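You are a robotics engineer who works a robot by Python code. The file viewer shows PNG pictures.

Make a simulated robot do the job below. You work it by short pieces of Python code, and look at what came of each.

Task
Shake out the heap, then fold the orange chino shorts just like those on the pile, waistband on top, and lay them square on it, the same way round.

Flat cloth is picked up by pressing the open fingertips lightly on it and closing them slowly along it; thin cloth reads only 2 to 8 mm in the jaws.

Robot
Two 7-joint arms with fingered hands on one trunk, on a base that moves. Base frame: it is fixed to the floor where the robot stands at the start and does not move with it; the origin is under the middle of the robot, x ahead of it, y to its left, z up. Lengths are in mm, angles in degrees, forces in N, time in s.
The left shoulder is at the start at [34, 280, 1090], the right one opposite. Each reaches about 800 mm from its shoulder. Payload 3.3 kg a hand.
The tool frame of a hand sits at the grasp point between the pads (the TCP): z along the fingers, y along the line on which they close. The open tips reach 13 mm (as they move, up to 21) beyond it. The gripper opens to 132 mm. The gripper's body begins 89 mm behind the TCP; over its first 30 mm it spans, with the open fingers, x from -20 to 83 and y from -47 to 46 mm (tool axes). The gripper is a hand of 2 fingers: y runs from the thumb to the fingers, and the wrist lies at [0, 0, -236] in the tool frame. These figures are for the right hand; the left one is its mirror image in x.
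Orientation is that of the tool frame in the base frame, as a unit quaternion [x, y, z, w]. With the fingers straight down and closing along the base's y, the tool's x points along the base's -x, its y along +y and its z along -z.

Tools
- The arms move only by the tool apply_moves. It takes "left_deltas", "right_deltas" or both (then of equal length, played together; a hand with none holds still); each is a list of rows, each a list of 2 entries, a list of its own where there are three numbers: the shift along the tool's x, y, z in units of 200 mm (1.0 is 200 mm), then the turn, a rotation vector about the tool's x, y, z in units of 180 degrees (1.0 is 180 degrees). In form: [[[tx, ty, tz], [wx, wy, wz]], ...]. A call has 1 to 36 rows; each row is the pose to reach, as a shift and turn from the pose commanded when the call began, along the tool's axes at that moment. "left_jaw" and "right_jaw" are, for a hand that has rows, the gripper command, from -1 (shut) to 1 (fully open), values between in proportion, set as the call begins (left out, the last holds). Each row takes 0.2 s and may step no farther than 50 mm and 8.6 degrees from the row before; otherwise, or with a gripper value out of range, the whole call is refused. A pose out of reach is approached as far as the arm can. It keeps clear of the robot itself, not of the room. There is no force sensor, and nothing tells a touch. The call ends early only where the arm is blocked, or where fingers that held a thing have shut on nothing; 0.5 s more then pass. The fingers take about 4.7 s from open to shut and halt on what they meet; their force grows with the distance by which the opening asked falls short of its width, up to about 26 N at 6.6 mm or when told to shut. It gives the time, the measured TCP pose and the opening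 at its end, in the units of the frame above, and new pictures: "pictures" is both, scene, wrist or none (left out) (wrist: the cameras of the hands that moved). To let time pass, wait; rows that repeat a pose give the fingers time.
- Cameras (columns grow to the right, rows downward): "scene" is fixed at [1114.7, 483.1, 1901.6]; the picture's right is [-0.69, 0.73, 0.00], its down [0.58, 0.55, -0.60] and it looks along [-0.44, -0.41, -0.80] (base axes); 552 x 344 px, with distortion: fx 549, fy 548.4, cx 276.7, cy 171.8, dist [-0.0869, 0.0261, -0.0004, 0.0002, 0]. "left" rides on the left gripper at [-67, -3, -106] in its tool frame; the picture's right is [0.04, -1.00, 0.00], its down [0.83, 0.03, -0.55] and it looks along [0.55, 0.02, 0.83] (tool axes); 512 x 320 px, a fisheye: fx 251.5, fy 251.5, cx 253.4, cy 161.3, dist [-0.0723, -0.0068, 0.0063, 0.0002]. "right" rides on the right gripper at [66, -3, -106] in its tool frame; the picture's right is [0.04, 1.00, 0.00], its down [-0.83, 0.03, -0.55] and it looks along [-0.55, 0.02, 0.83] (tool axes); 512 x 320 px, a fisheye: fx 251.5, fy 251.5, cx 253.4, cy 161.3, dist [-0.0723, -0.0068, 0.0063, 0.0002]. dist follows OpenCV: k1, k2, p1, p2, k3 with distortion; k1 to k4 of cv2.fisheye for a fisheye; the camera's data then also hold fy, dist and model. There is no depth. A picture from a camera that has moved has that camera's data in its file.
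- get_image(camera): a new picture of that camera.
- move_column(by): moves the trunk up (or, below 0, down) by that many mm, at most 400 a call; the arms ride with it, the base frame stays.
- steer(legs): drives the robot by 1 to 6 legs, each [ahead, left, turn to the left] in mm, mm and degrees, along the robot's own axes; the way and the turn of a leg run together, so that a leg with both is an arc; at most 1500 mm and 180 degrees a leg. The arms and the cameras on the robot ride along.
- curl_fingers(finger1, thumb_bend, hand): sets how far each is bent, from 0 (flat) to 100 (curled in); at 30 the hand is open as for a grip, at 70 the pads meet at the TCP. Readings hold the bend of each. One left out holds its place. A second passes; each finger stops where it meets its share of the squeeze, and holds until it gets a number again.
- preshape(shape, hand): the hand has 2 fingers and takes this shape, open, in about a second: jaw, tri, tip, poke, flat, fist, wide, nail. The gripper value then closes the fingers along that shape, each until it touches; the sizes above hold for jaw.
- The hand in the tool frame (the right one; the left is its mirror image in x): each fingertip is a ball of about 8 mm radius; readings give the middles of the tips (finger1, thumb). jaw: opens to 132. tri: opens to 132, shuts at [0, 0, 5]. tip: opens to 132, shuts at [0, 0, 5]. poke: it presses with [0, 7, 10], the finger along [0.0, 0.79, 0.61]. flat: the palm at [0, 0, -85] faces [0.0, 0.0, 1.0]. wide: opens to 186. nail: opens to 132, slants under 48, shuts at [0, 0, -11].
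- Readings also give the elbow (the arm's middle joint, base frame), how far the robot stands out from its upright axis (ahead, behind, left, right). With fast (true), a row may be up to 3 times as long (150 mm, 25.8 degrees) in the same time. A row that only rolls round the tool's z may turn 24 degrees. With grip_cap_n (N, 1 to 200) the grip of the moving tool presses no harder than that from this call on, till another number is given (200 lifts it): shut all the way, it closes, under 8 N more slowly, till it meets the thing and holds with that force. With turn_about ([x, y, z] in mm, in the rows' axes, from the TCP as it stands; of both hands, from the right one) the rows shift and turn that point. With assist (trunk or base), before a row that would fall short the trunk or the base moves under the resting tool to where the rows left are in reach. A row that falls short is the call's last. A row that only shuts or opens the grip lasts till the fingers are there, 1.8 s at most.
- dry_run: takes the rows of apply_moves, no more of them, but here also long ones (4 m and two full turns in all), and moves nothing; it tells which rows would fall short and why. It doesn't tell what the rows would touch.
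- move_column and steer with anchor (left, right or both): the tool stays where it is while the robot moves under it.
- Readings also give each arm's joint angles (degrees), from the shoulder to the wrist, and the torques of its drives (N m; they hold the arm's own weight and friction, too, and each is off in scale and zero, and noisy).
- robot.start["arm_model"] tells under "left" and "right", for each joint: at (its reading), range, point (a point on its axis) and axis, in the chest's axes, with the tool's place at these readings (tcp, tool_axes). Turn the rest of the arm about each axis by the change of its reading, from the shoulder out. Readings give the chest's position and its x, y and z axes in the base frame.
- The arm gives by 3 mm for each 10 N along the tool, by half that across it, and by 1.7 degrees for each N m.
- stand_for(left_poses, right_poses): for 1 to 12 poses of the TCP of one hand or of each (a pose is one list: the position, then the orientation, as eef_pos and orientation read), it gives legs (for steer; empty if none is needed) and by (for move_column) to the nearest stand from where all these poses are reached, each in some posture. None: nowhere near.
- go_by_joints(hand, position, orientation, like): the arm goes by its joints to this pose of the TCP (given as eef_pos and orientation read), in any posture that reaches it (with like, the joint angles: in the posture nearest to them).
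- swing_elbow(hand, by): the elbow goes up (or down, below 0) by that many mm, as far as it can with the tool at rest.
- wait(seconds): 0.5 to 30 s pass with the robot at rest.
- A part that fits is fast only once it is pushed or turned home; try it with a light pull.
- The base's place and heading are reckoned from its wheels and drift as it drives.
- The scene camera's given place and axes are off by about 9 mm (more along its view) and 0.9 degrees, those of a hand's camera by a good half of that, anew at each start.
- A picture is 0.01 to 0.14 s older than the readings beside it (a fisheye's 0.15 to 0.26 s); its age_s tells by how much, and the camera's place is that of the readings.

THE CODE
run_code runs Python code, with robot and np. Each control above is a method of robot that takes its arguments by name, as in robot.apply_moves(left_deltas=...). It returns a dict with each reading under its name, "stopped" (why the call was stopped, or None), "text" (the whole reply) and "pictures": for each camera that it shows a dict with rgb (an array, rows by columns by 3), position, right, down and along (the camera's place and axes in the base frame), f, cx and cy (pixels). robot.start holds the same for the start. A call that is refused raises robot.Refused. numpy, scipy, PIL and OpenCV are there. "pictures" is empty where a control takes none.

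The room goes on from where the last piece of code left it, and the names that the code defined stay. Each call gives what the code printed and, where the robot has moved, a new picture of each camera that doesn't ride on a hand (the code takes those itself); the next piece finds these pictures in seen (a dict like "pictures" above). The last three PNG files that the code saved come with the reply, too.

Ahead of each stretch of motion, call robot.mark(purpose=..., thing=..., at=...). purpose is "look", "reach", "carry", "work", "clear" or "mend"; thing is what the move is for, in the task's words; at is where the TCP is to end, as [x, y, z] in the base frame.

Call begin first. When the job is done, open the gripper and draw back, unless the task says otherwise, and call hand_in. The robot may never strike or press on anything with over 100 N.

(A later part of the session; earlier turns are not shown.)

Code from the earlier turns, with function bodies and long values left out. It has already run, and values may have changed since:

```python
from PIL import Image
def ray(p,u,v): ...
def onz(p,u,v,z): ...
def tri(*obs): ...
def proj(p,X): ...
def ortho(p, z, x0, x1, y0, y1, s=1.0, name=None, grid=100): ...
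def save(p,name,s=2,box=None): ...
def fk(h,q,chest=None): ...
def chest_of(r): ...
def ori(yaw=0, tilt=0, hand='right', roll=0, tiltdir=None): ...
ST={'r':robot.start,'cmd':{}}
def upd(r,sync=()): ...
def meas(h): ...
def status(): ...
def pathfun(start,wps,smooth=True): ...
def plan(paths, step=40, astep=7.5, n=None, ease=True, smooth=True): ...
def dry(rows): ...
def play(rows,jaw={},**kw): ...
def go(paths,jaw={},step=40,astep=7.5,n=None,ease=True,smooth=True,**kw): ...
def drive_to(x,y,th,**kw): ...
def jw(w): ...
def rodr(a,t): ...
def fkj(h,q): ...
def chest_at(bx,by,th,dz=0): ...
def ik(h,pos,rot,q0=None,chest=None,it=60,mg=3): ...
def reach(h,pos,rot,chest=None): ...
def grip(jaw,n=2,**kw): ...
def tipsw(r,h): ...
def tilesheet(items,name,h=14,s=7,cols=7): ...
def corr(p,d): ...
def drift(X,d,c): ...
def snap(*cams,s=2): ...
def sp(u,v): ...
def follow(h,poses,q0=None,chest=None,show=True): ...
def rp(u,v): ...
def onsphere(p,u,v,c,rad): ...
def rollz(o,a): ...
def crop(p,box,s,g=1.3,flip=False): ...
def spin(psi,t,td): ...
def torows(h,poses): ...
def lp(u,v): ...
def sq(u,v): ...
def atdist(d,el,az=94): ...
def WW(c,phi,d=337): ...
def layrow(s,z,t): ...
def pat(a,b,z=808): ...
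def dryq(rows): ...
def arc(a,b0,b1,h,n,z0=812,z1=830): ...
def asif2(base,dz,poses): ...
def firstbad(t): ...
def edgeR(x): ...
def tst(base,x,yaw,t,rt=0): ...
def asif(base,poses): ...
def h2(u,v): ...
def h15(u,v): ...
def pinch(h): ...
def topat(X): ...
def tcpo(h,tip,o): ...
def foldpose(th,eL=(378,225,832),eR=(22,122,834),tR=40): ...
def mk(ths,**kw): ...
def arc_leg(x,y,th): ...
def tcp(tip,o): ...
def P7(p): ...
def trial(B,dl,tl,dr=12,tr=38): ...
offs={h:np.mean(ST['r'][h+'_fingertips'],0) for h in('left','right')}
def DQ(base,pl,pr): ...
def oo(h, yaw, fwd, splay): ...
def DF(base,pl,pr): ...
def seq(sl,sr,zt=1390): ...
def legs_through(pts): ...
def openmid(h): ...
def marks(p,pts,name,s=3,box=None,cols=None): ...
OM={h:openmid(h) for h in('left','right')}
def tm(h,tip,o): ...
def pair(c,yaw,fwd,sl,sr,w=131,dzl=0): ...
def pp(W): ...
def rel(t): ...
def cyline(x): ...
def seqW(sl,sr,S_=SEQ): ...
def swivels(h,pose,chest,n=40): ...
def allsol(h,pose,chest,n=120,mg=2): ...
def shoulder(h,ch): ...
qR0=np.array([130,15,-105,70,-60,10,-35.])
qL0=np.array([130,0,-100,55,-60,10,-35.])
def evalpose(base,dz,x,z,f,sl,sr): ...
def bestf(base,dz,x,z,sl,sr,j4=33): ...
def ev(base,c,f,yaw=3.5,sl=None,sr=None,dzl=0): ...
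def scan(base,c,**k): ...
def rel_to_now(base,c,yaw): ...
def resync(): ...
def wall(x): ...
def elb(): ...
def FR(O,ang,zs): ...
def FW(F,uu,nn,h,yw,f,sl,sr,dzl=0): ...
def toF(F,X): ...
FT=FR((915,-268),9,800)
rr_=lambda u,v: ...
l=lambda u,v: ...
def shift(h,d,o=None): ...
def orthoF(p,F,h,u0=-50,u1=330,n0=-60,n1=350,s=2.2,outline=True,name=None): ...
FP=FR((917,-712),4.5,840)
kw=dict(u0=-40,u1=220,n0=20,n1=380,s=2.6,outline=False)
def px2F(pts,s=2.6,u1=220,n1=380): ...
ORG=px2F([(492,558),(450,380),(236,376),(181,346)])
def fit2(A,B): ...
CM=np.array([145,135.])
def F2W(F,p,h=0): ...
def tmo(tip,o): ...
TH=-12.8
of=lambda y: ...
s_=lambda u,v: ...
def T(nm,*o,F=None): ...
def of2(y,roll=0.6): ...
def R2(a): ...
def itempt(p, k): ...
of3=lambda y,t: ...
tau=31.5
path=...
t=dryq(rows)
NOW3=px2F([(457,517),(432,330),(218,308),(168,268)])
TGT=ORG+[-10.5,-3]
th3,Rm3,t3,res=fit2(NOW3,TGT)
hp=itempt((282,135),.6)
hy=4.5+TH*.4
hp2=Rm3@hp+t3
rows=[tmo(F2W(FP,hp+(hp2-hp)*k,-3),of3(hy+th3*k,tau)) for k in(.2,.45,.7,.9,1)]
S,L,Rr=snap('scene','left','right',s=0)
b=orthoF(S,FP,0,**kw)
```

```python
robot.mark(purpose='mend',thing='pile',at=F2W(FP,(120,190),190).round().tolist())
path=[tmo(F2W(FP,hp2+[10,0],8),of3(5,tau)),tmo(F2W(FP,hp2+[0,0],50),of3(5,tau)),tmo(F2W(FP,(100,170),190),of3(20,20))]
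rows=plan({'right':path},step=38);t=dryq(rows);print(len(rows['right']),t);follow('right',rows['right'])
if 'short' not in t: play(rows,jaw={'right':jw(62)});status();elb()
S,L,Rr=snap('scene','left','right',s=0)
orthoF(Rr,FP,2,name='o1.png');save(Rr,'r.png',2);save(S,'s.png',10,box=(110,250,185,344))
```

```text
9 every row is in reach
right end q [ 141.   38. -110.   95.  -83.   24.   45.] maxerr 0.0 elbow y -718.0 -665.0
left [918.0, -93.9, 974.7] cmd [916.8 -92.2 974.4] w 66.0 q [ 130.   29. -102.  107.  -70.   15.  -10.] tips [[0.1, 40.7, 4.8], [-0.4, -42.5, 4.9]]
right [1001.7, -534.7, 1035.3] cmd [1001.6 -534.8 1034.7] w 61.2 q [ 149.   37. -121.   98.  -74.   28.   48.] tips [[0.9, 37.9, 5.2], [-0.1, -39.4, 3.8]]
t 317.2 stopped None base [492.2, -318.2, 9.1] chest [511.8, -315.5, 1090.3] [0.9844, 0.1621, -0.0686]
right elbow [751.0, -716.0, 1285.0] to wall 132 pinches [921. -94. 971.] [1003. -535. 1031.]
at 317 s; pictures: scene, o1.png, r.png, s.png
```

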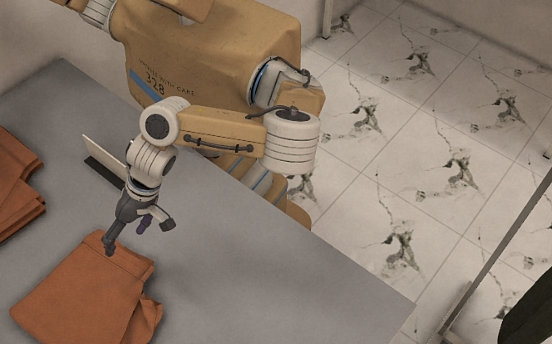

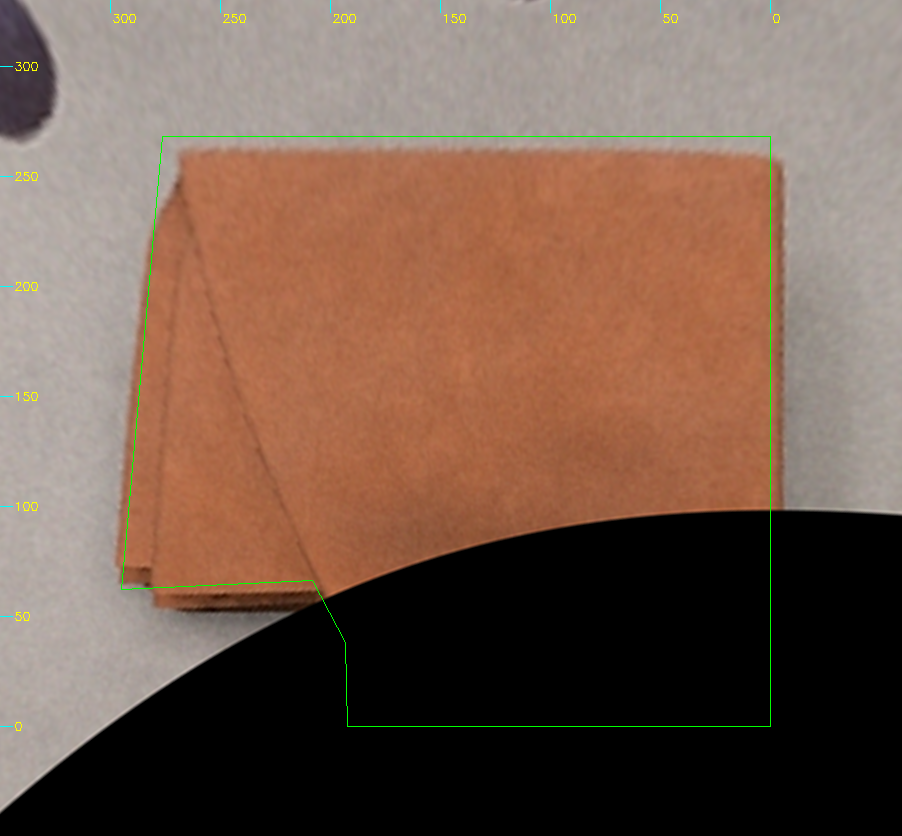

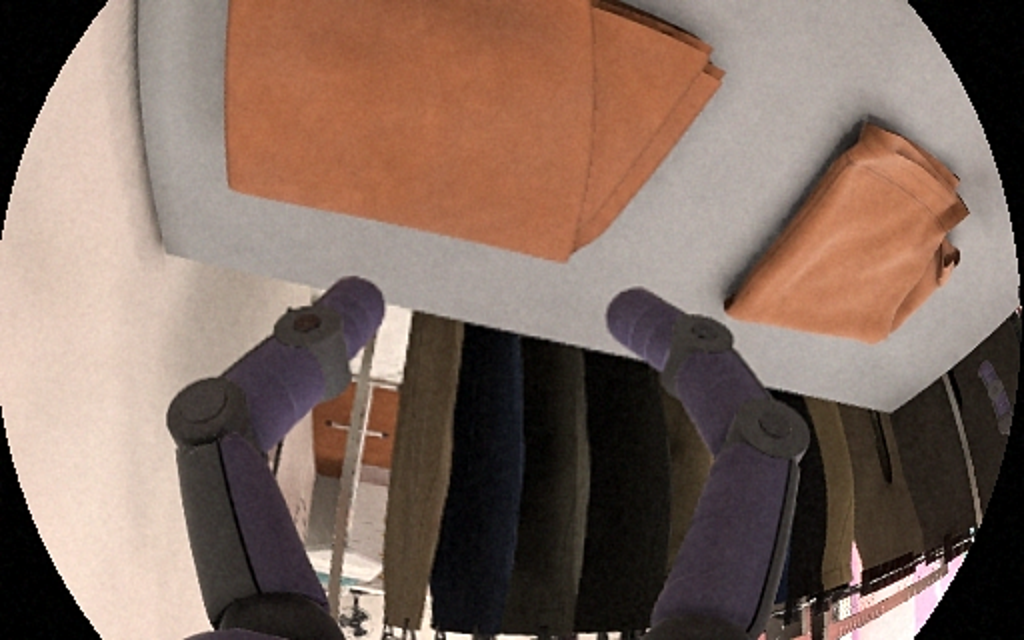

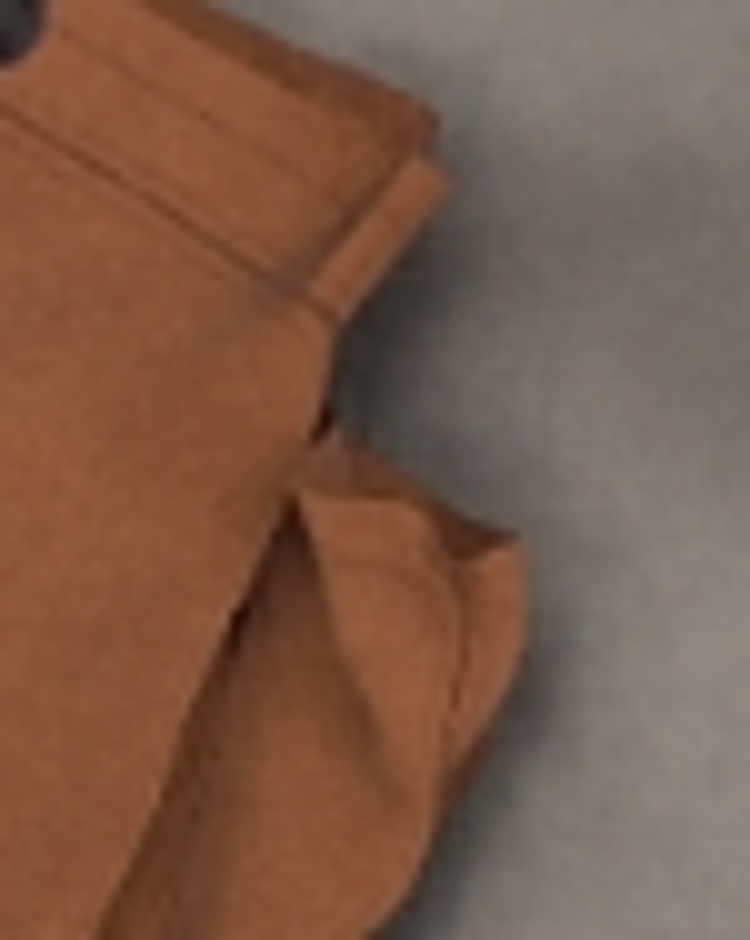

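```python
FP0=FP;Op=F2W(FP0,(-6,-5));FP=FR(Op[:2],4.5,842);print(Op)
YAW=7.0
oLg=oo('left',YAW,0.5,23);oRg=oo('right',YAW,1.0,13)
PL=F2W(FT,(16,152),8);PR=F2W(FT,(22,25),8)
rows=plan({'left':[tm('left',PL+[0,0,125],oo('left',YAW,10,18)),tm('left',PL+[0,0,55],oLg)],'right':[tm('right',PR+[25,-90,150],oo('right',-18,10,8)),tm('right',PR+[0,0,55],oRg)]},step=40,astep=8)
t=dryq(rows);print(len(rows['left']),t)
full={h:rows[h]+[tm(h,P+[0,0,dz],o) for dz in(30,0)] for h,P,o in(('left',PL,oLg),('right',PR,oRg))};t=dryq(full);print(t)
if 'short' not in t:
    robot.mark(purpose='reach',thing='orange chino shorts waistband',at=((PL+PR)/2).round().tolist())
    play(rows,jaw={'left':jw(62),'right':jw(62)});status()
S,L,Rr=snap('scene','left','right',s=0)
Ud=np.array([np.cos(np.radians(YAW)),np.sin(np.radians(YAW)),0]);Nd=np.array([-Ud[1],Ud[0],0])
pts=[PL-40*Ud+[0,0,-6],PL+40*Ud+[0,0,6],PR-39*Ud+[0,0,-6],PR+39*Ud+[0,0,6]]
marks(L,pts,'l.png',3,(90,0,420,300));marks(Rr,pts,'r.png',3,(90,0,420,300));marks(S,pts,'s.png',6,(40,180,200,340))
```

```text
[ 911.41079148 -717.45534124  840.        ]
12 every row is in reach
every row is in reach
left [906.7, -114.2, 866.4] cmd [ 905.9 -114.1  866.8] w 61.2 q [ 112.   30. -104.   94.  -61.   24.  -22.] tips [[0.1, 39.3, 6.4], [0.2, -38.9, 4.6]]
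right [933.9, -241.4, 868.6] cmd [ 932.9 -241.2  868.5] w 61.6 q [ 122.   -5. -120.   75.  -49.   34.    2.] tips [[-0.3, 39.3, 4.9], [0.2, -39.6, 3.8]]
t 320.7 stopped None base [492.2, -318.2, 9.1] chest [512.6, -313.8, 1089.2] [0.9843, 0.162, -0.07]
at 321 s; pictures: scene, l.png, r.png, s.png
```

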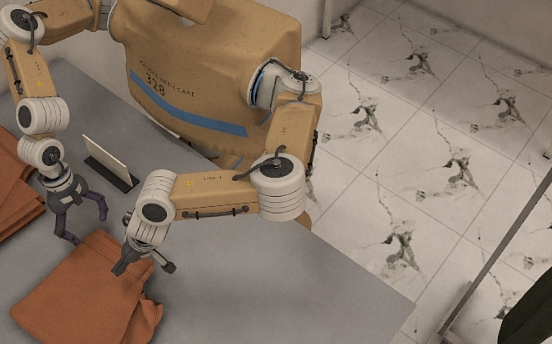

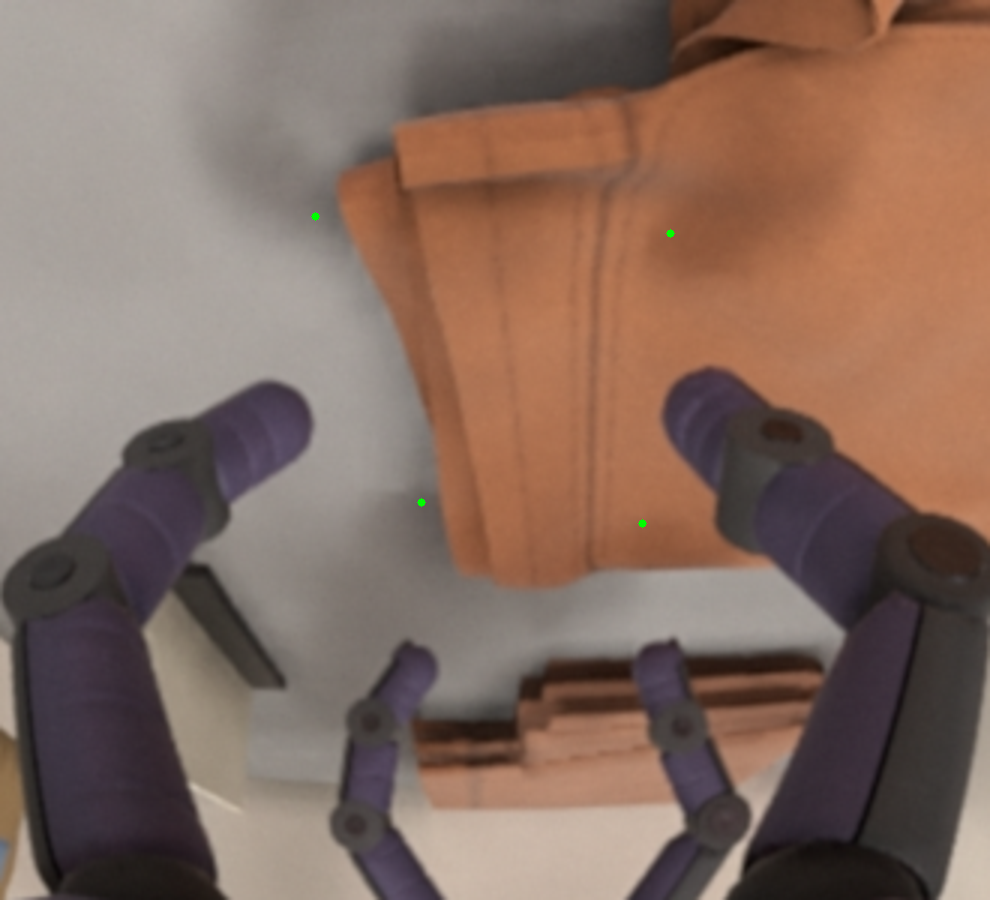

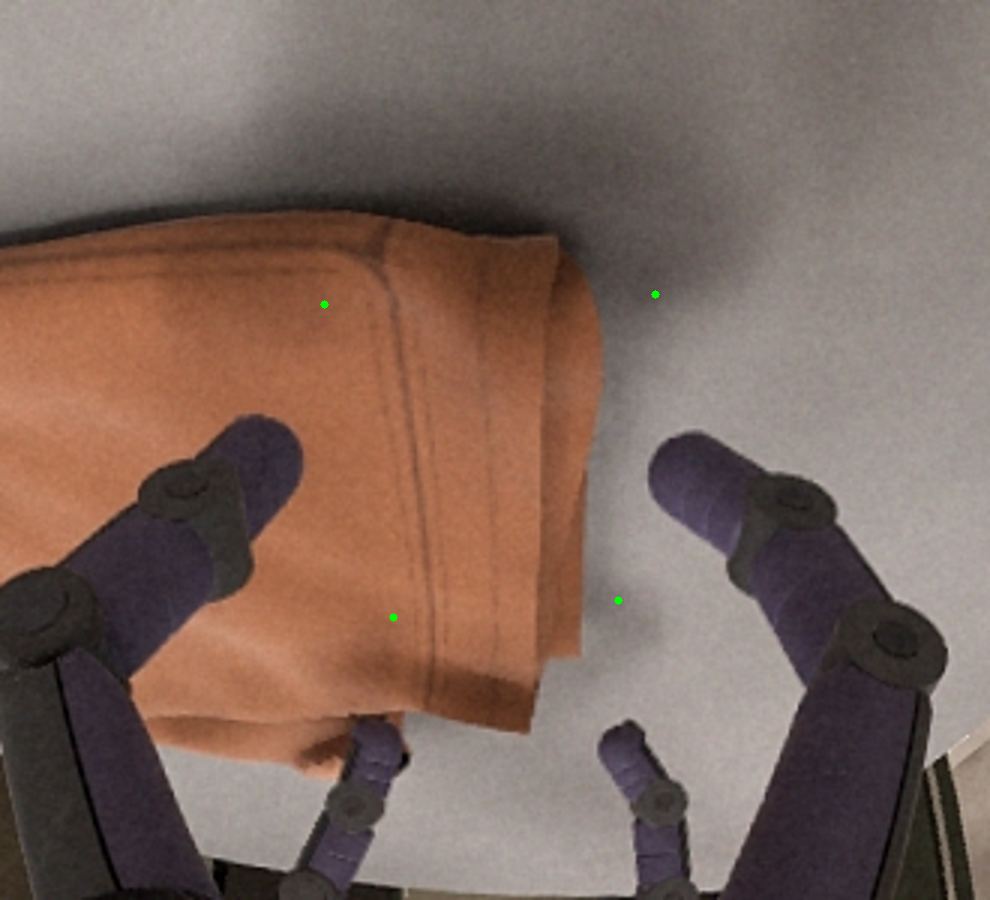

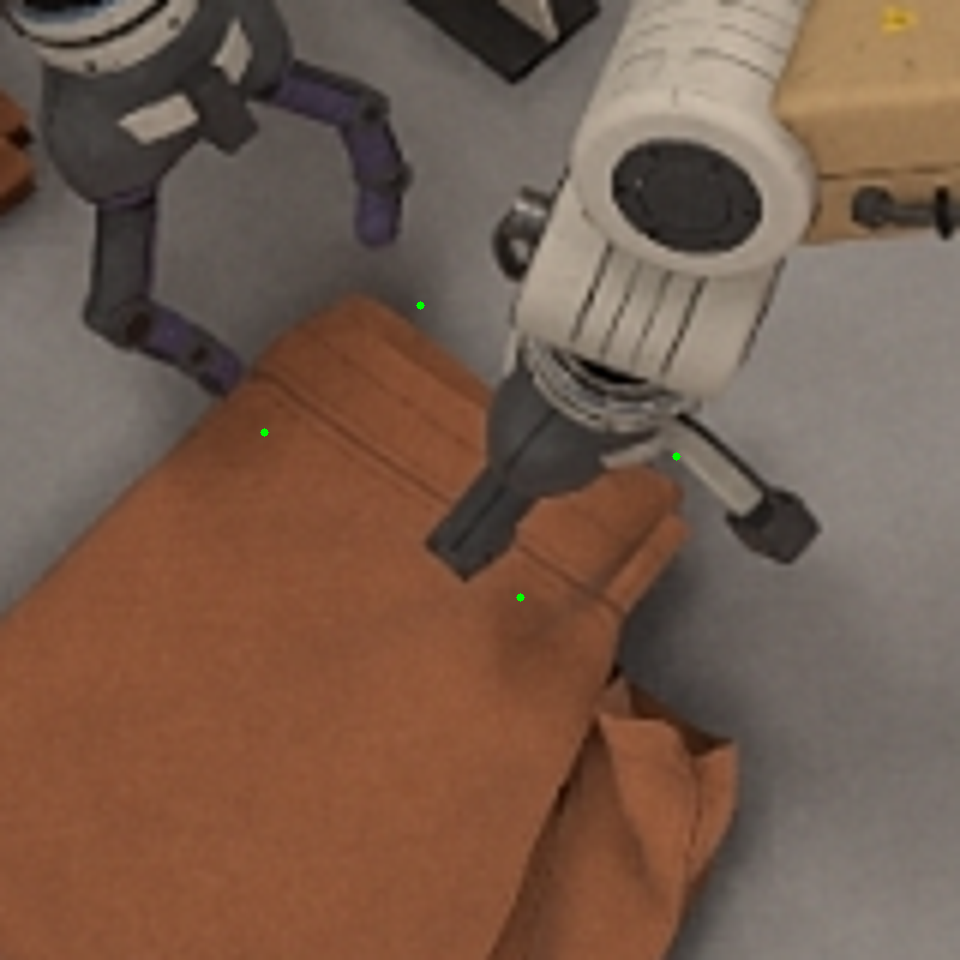

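```python
OM['left']=openmid('left');OM['right']=openmid('right')
PL=F2W(FT,(12,151),8.5);PR=F2W(FT,(18,26),8.5)
oLg=oo('left',YAW,0.3,23);oRg=oo('right',YAW,1.0,13)
play({'left':[tm('left',PL+[0,0,z]+n*Nd,oLg) for z,n in((36,-4),(19,-3),(9,0),(3,1),(0,1))],'right':[tm('right',PR+[0,0,z],oRg) for z in(36,19,9,3,0)]});status()
for h in('left','right'): print(h,np.round(tipsw(ST['r'],h),1).tolist())
S,L,Rr=snap('scene','left','right',s=0);save(Rr,'r.png',2);save(L,'l.png',2)
```

```text
left [904.3, -115.0, 817.0] cmd [ 903.  -113.7  813.5] w 61.6 q [ 105.   30. -106.   94.  -57.   19.  -24.] tips [[0.1, 39.3, 6.4], [0.2, -38.9, 4.6]]
right [929.2, -240.4, 816.0] cmd [ 928.6 -240.6  812.7] w 62.0 q [ 116.   -6. -123.   77.  -45.   28.    4.] tips [[-0.3, 39.3, 4.9], [0.2, -39.6, 3.8]]
t 322.0 stopped None base [492.2, -318.2, 9.1] chest [511.3, -314.3, 1089.2] [0.9844, 0.1619, -0.0688]
left [[865.7, -122.3, 810.5], [943.2, -112.3, 813.5]]
right [[890.1, -243.8, 810.3], [968.5, -235.0, 813.2]]
at 322 s; pictures: scene, r.png, l.png
```

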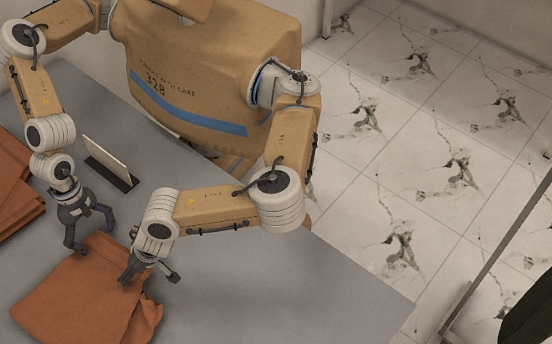

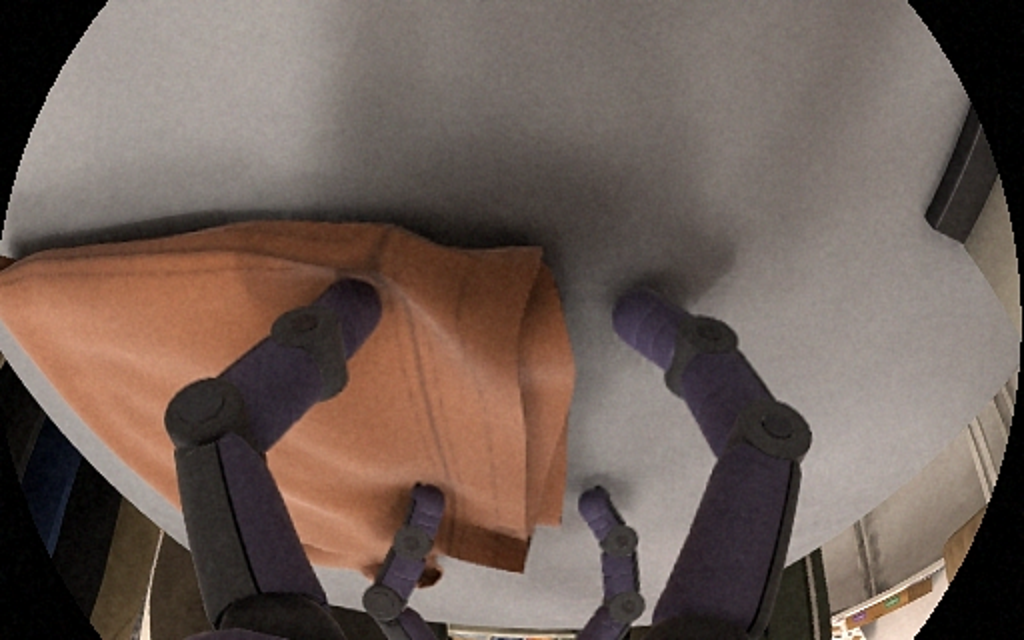

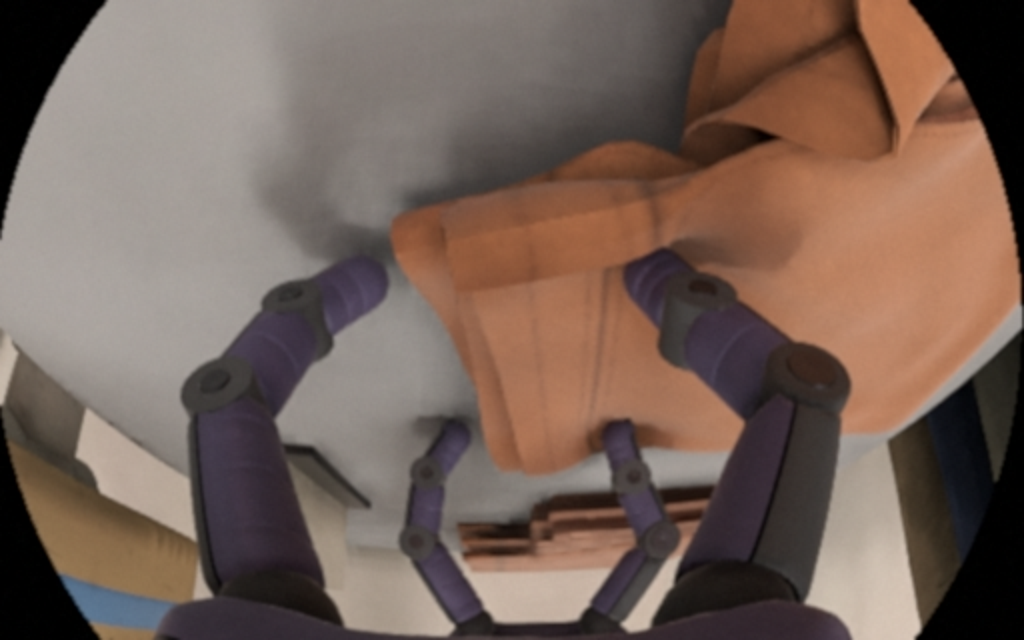

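```python
robot.mark(purpose='work',thing='orange chino shorts waistband',at=((PL+PR)/2+[0,0,5]).round().tolist())
dz=[-.5,-.5,-.5,0,0.3,0.7,1.1,1.4,1.5,1.5]
oLg=oo('left',YAW,-0.5,23);oRg=oo('right',YAW,0.3,13)
r=play({'left':[tm('left',PL+[0,0,d],oLg) for d in dz],'right':[tm('right',PR+[0,0,d],oRg) for d in dz]},jaw={'left':-1,'right':-1});status()
for h in('left','right'): print(h,np.round(tipsw(ST['r'],h),1).tolist())
S,L,Rr=snap('scene','left','right',s=0);save(Rr,'r.png',2);save(L,'l.png',2)
```

```text
left [905.4, -115.5, 817.3] cmd [ 903.2 -114.7  815. ] w 25.2 q [ 105.   30. -106.   93.  -58.   20.  -24.] tips [[-0.3, 7.7, 5.6], [0.6, -34.9, 5.4]]
right [931.0, -240.5, 816.8] cmd [ 928.7 -240.5  814.2] w 29.6 q [ 116.   -6. -123.   76.  -45.   28.    3.] tips [[0.0, 9.8, 6.1], [0.2, -36.6, 5.4]]
t 324.5 stopped None base [492.2, -318.2, 9.1] chest [511.6, -314.2, 1088.9] [0.9844, 0.162, -0.0692]
left [[898.0, -118.3, 812.0], [940.4, -114.0, 812.7]]
right [[921.2, -240.3, 810.7], [967.3, -235.1, 812.3]]
at 325 s; pictures: scene, r.png, l.png
```

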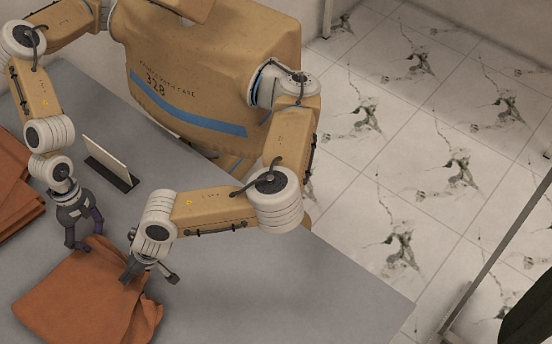

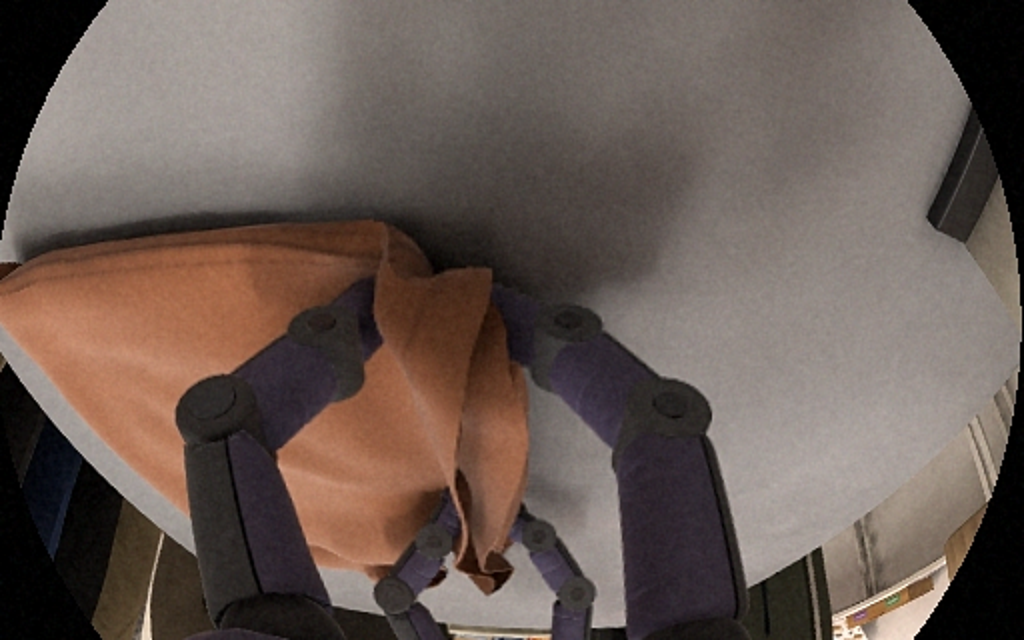

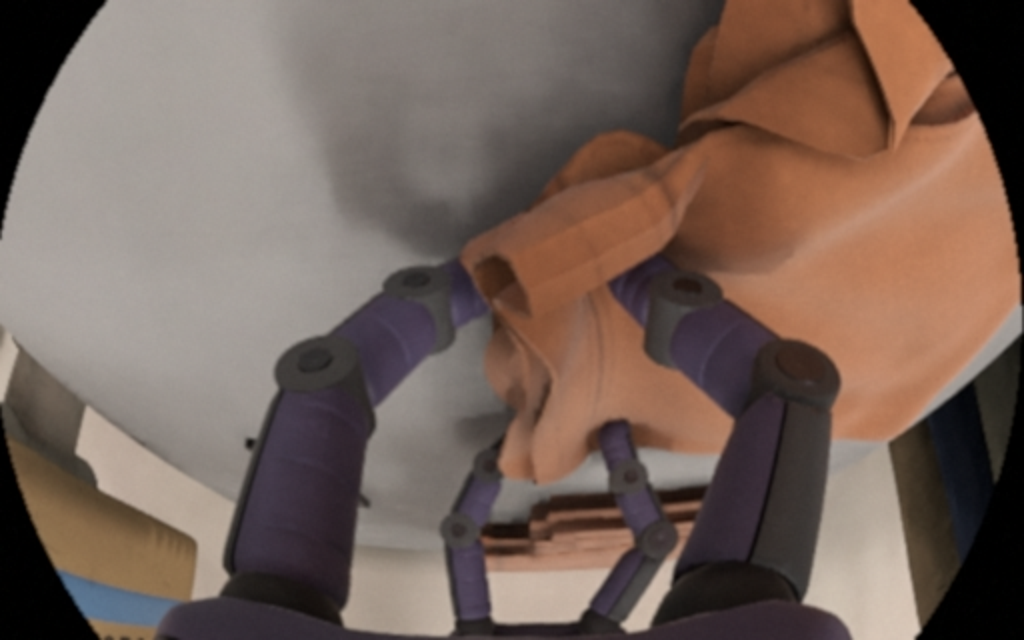

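```python
dz=[2.3,2.9,3.3,3.5,3.5,3.5]
r=play({'left':[tm('left',PL+[0,0,d],oLg) for d in dz],'right':[tm('right',PR+[0,0,d],oRg) for d in dz]},jaw={'left':-1,'right':-1});status()
for h in('left','right'): print(h,np.round(tipsw(ST['r'],h),1).tolist())
S,L,Rr=snap('scene','left','right',s=0);save(Rr,'r.png',2);save(L,'l.png',2)
```

```text
left [904.7, -115.0, 817.2] cmd [ 903.2 -114.7  817. ] w 13.2 q [ 105.   30. -106.   92.  -58.   20.  -24.] tips [[-0.6, -8.0, 0.3], [0.9, -25.6, 3.6]]
right [930.5, -240.3, 817.3] cmd [ 928.7 -240.5  816.2] w 14.0 q [ 116.   -6. -123.   76.  -45.   29.    3.] tips [[0.3, -9.3, -0.6], [-0.2, -28.2, 3.6]]
t 326.7 stopped None base [492.2, -318.2, 9.1] chest [512.5, -313.9, 1088.9] [0.9843, 0.162, -0.0701]
left [[912.6, -113.6, 816.6], [930.4, -114.2, 814.1]]
right [[939.8, -239.6, 817.9], [958.4, -235.9, 814.2]]
at 327 s; pictures: scene, r.png, l.png
```

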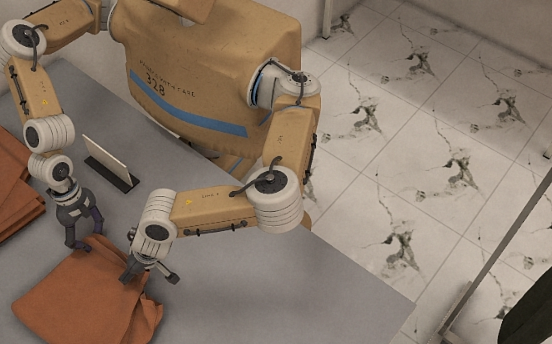

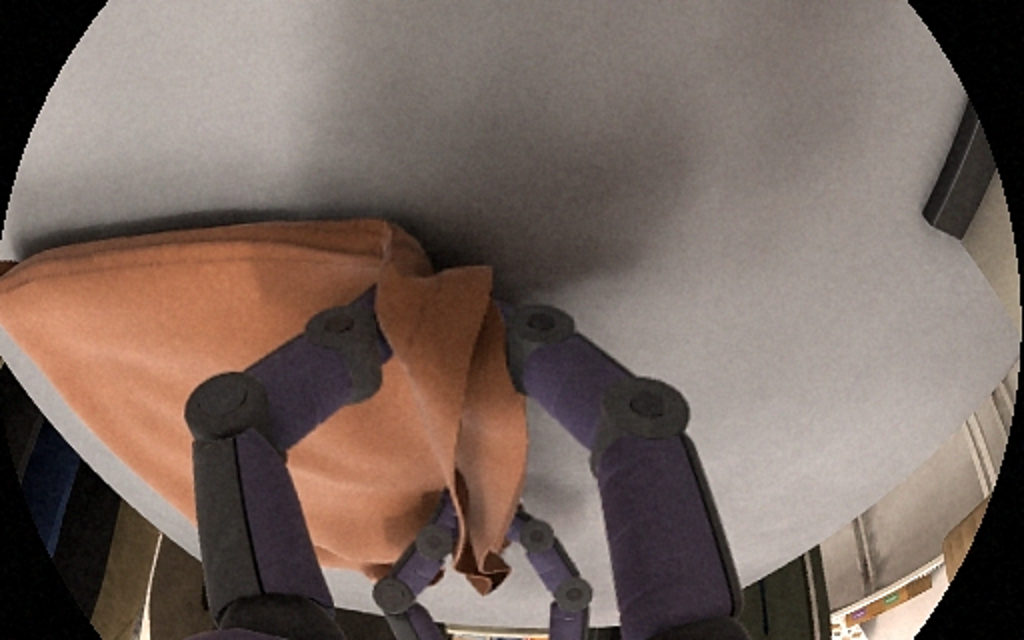

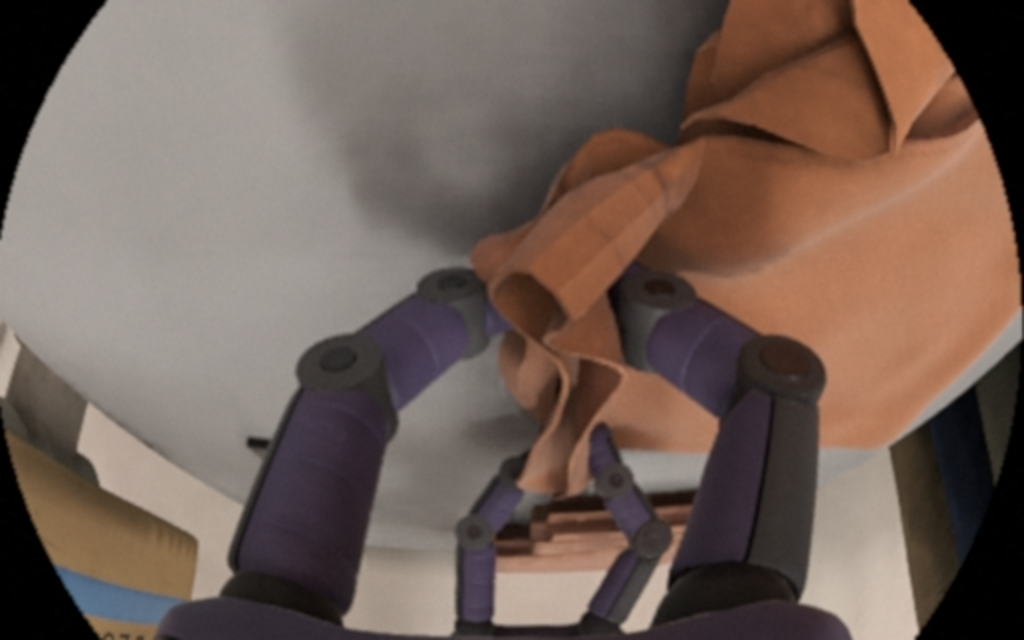

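```python
for h in('left','right'): offs[h]=np.mean(np.array(ST['r'][h+'_fingertips']),0)
GL,GR=pinch('left'),pinch('right');print(GL,GR,np.linalg.norm(GL-GR),offs)
robot.mark(purpose='carry',thing='orange chino shorts',at=[965,-172,900])
d=Ud*28+[0,0,85]
go({'left':[tcpo('left',GL+d+Nd,oo('left',YAW,12,23))],'right':[tcpo('right',GR+d-Nd,oo('right',YAW,12,13))]},step=25);status()
S,L,Rr=snap('scene','left','right',s=0);save(Rr,'r.png',2);save(L,'l.png',2);save(S,'s.png',4,box=(0,100,240,344))
```

```text
[ 921.47895297 -113.90769353  815.37281537] [ 949.09363895 -237.72845335  816.08396605] 126.8647199911277 {'left': array([  0.15, -16.8 ,   1.95]), 'right': array([  0.05, -18.75,   1.5 ])}
left [933.5, -111.2, 898.7] cmd [ 932.4 -110.7  898.6] w 13.2 q [ 116.   32. -103.   99.  -59.   16.  -22.] tips [[-0.6, -8.0, 0.3], [0.9, -25.6, 3.6]]
right [959.1, -237.5, 898.3] cmd [ 958.5 -237.9  898.6] w 13.6 q [ 127.   -4. -119.   81.  -49.   25.    4.] tips [[-0.2, -9.5, -0.5], [-0.2, -28.2, 3.6]]
t 328.9 stopped None base [492.2, -318.2, 9.1] chest [512.5, -313.7, 1088.6] [0.9843, 0.1619, -0.0702]
at 329 s; pictures: scene, r.png, l.png, s.png
```

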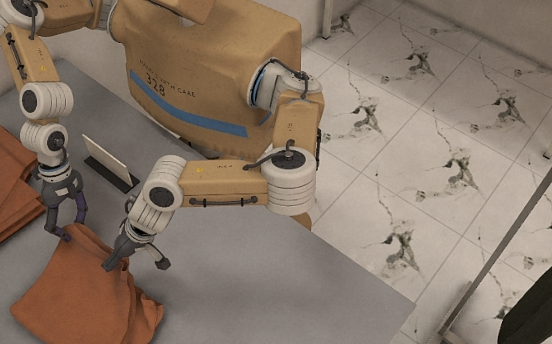

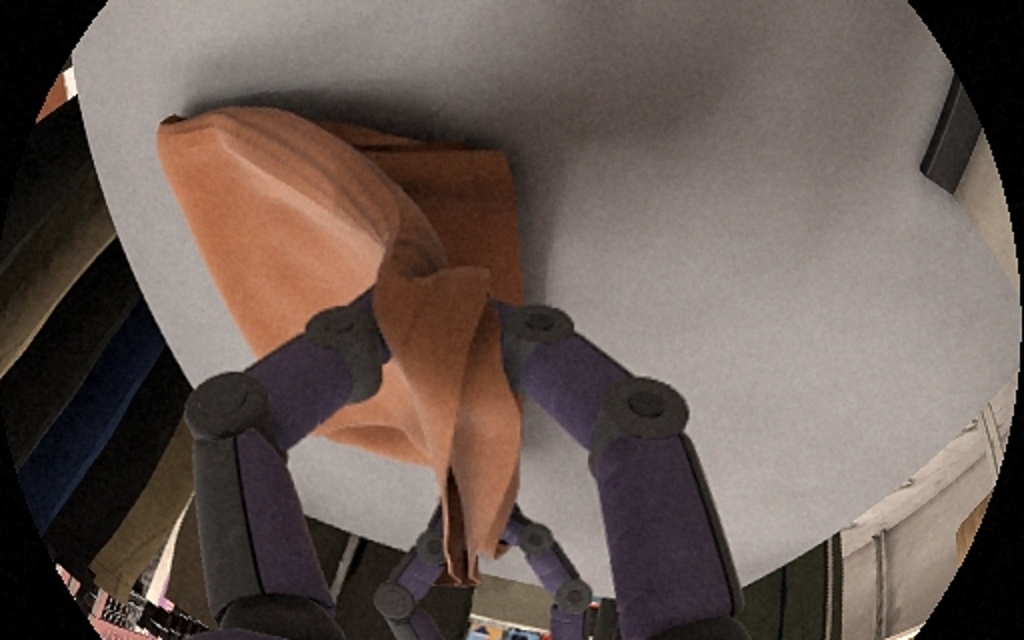

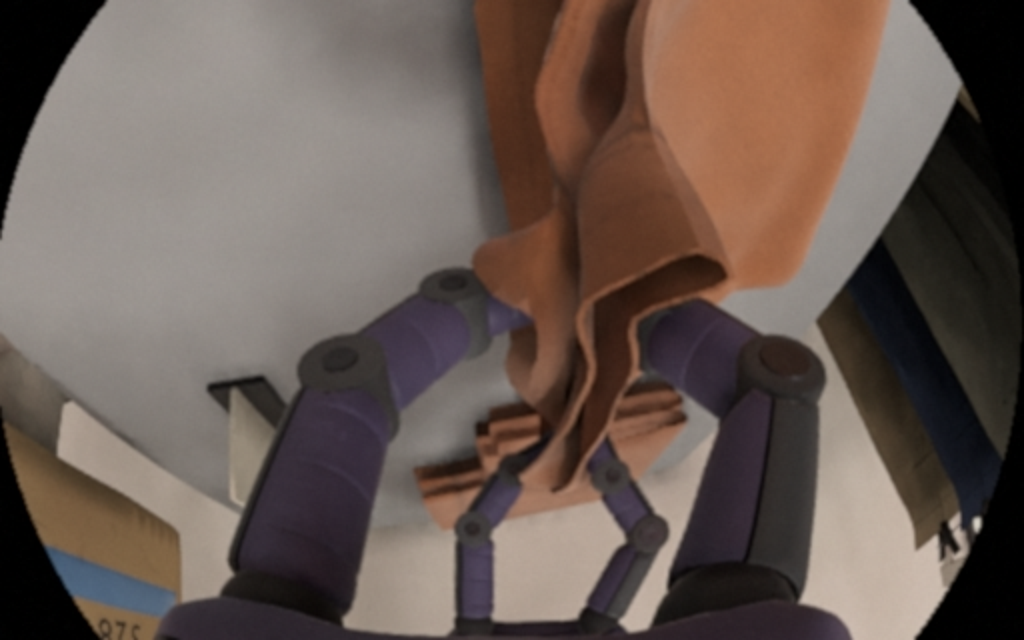

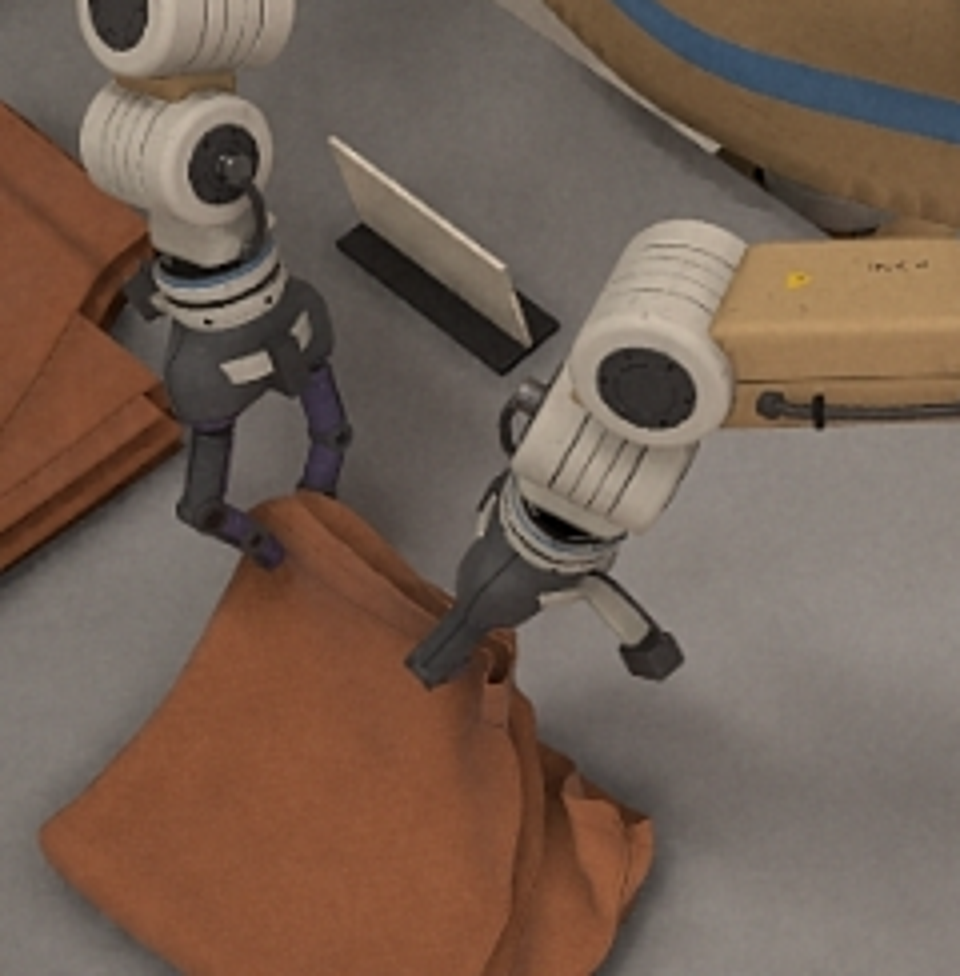

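```python
for h in('left','right'): offs[h]=np.mean(np.array(ST['r'][h+'_fingertips']),0)
WG=131.0
Bn=tuple(ST['r']['robot x, y, heading'])
def ev2(base,w):
    ch=chest_at(*base,0);P=pair(*w)
    qr,er,Er=ik('right',*P['right'],qR0,ch,it=30,mg=3);ql,el,El=ik('left',*P['left'],qL0,ch,it=30,mg=3)
    return (w[2],int(Er[1]-wall(Er[0])),int(qr[3]),int(ql[3])) if max(er,el)<1 else None
TP=[(-10,128,470,-9),(-10,128,447,-9),(15,128,430,-9),(108,128,417,-9),(183,124,384,-8),(225,114,326,-6),(260,100,256,-3),(198,92,196,0),(107,88,116,0),(44,86,48,0),(37,86,28,0)]
for B in [(495,-318,-21),(470,-310,-21)]:
    print(B)
    for w in TP: print('  ',w,[e for f in range(0,91,4) for e in [ev2(B,FW(FP,*w,f,28,6,8 if w[2]>250 else 0))] if e][:5])
```

```text
(495, -318, -21)
   (-10, 128, 470, -9) [(48, 154, 66, 36), (52, 132, 76, 46), (56, 114, 83, 54), (60, 100, 90, 60), (64, 87, 96, 66)]
   (-10, 128, 447, -9) [(36, 222, 46, 40), (40, 184, 57, 37), (44, 154, 67, 41), (48, 132, 76, 50), (52, 114, 84, 57)]
   (15, 128, 430, -9) [(32, 238, 44, 37), (36, 219, 44, 34), (40, 180, 56, 36), (44, 152, 67, 47), (48, 131, 76, 54)]
   (108, 128, 417, -9) [(40, 249, 24, 24), (44, 227, 32, 30), (48, 188, 48, 44), (52, 159, 60, 53), (56, 139, 69, 60)]
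   (183, 124, 384, -8) [(48, 243, 18, 32), (52, 214, 31, 44), (56, 178, 47, 53), (60, 154, 57, 60), (64, 136, 65, 66)]
   (225, 114, 326, -6) [(52, 227, 18, 45), (56, 186, 36, 53), (60, 158, 48, 59), (64, 139, 56, 64), (68, 124, 63, 68)]
   (260, 100, 256, -3) [(56, 213, 15, 49), (60, 172, 33, 54), (64, 148, 43, 58), (68, 132, 50, 62), (72, 120, 54, 65)]
   (198, 92, 196, 0) [(40, 194, 23, 51), (44, 156, 40, 56), (48, 130, 50, 60), (52, 111, 58, 64), (56, 95, 64, 66)]
   (107, 88, 116, 0) [(16, 202, 27, 55), (20, 169, 40, 60), (24, 137, 52, 64), (28, 113, 62, 68), (32, 93, 70, 71)]
   (44, 86, 48, 0) [(4, 183, 38, 63), (8, 147, 51, 67), (12, 120, 61, 70), (16, 98, 70, 73), (20, 80, 77, 76)]
   (37, 86, 28, 0) [(4, 164, 45, 66), (8, 133, 56, 69), (12, 108, 66, 72), (16, 88, 74, 75), (20, 72, 80, 77)]
(470, -310, -21)
   (-10, 128, 470, -9) [(48, 175, 58, 40), (52, 150, 69, 35), (56, 130, 77, 47), (60, 114, 84, 55), (64, 101, 91, 61)]
   (-10, 128, 447, -9) [(36, 250, 35, 42), (40, 214, 45, 41), (44, 177, 58, 36), (48, 151, 68, 40), (52, 131, 77, 50)]
   (15, 128, 430, -9) [(36, 248, 33, 37), (40, 212, 44, 34), (44, 176, 58, 34), (48, 151, 68, 46), (52, 131, 76, 54)]
   (108, 128, 417, -9) [(44, 253, 21, 24), (48, 228, 32, 28), (52, 189, 48, 42), (56, 163, 59, 52), (60, 143, 68, 59)]
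   (183, 124, 384, -8) [(52, 248, 16, 26), (56, 226, 26, 41), (60, 188, 43, 50), (64, 164, 53, 57), (68, 146, 61, 62)]
   (225, 114, 326, -6) [(56, 236, 13, 39), (60, 209, 26, 47), (64, 176, 41, 54), (68, 156, 49, 59), (72, 141, 56, 63)]
   (260, 100, 256, -3) [(64, 218, 12, 46), (68, 183, 28, 51), (72, 163, 37, 55), (76, 150, 42, 58), (80, 142, 45, 60)]
   (198, 92, 196, 0) [(44, 211, 14, 43), (48, 180, 29, 49), (52, 149, 42, 53), (56, 128, 51, 57), (60, 113, 57, 60)]
   (107, 88, 116, 0) [(24, 185, 33, 53), (28, 150, 47, 58), (32, 124, 57, 62), (36, 104, 65, 65), (40, 88, 72, 68)]
   (44, 86, 48, 0) [(8, 196, 32, 57), (12, 160, 46, 61), (16, 131, 57, 65), (20, 108, 66, 68), (24, 90, 73, 70)]
   (37, 86, 28, 0) [(8, 178, 39, 59), (12, 145, 52, 63), (16, 119, 61, 66), (20, 99, 69, 69), (24, 82, 76, 71)]
at 329 s; pictures: none, as the robot has not moved
```

```python
B=(482,-313,-21);SL,SR=28,6
TP=[(-10,128,475,-9,54,SL,SR,8),(-10,128,447,-9,46,SL,SR,8),(15,128,430,-9,45,SL,SR,8),(108,128,417,-9,52,SL,SR,8),(183,124,384,-8,58,SL,SR,8),(225,114,326,-6,62,SL,SR,8),(260,100,256,-3,66,SL,SR,5),(198,92,196,0,47,SL,SR,2),(107,88,116,0,25,SL,SR,0),(44,86,48,0,13,SL,SR,0),(37,86,28,0,14,SL,SR,0)]
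def nowW(B,w): c,y=rel_to_now(B,w[0],w[1]);return (c,y)+tuple(w[2:])
WP=[nowW(B,FW(FP,*w)) for w in TP];print(WP[0])
lift=[FW(FT,150,80,215,2,36,23,13,3),FW(FT,140,50,400,7,54,25,10,6),(WP[0][0]+[25,45,0],WP[0][1]-4,56,26,8,WG,8)]
rows=plan(pp(lift+WP),step=60,astep=12);print(len(rows['left']),dryq(rows))
rows=plan(pp(lift),step=36,astep=6);t=dryq(rows);print(len(rows['left']),t,lift[-1])
```

```text
(array([ 985.62868954, -353.07797273, 1317.        ]), 25.6, 54, 28, 6, 131.0, 8)
23 every row is in reach
16 every row is in reach (array([1010.62868954, -308.07797273, 1317.        ]), 21.6, 56, 26, 8, 131.0, 8)
at 329 s; pictures: scene
```

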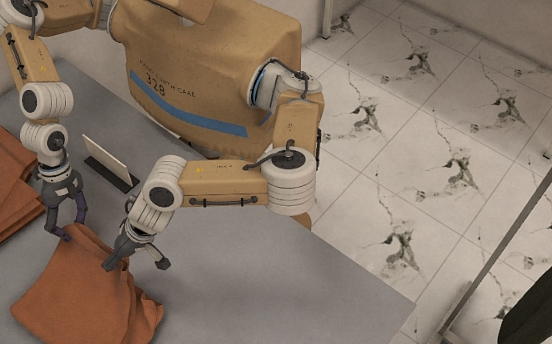

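```python
lift=[FW(FT,145,85,215,2,36,23,13,3),FW(FT,135,75,400,6,54,24,11,6),FW(FT,85,45,517,11,58,26,9,8)]
rows=plan(pp(lift),step=36,astep=6);t=dryq(rows);print(len(rows['left']),t)
if 'short' not in t:
    robot.mark(purpose='carry',thing='orange chino shorts',at=[990,-210,1317])
    play(rows);status()
S,L,Rr=snap('scene','left','right',s=0);save(Rr,'r.png',2);save(L,'l.png',2);save(S,'s.png',4,box=(0,60,200,344))
```

```text
15 every row is in reach
left [960.4, -153.2, 1306.7] cmd [ 959.5 -151.3 1307.6] w 12.8 q [158.  16. -93.  79. -73.  11. -19.] tips [[0.5, -9.3, -0.8], [0.0, -27.3, 3.7]]
right [1003.4, -275.7, 1298.2] cmd [1003.9 -276.1 1297.8] w 14.0 q [ 162.    6. -110.   70.  -58.   24.  -25.] tips [[0.7, -10.9, -0.9], [-0.2, -28.2, 3.6]]
t 332.4 stopped None base [492.2, -318.2, 9.1] chest [511.1, -314.9, 1089.3] [0.9844, 0.162, -0.0685]
at 333 s; pictures: scene, r.png, l.png, s.png
```

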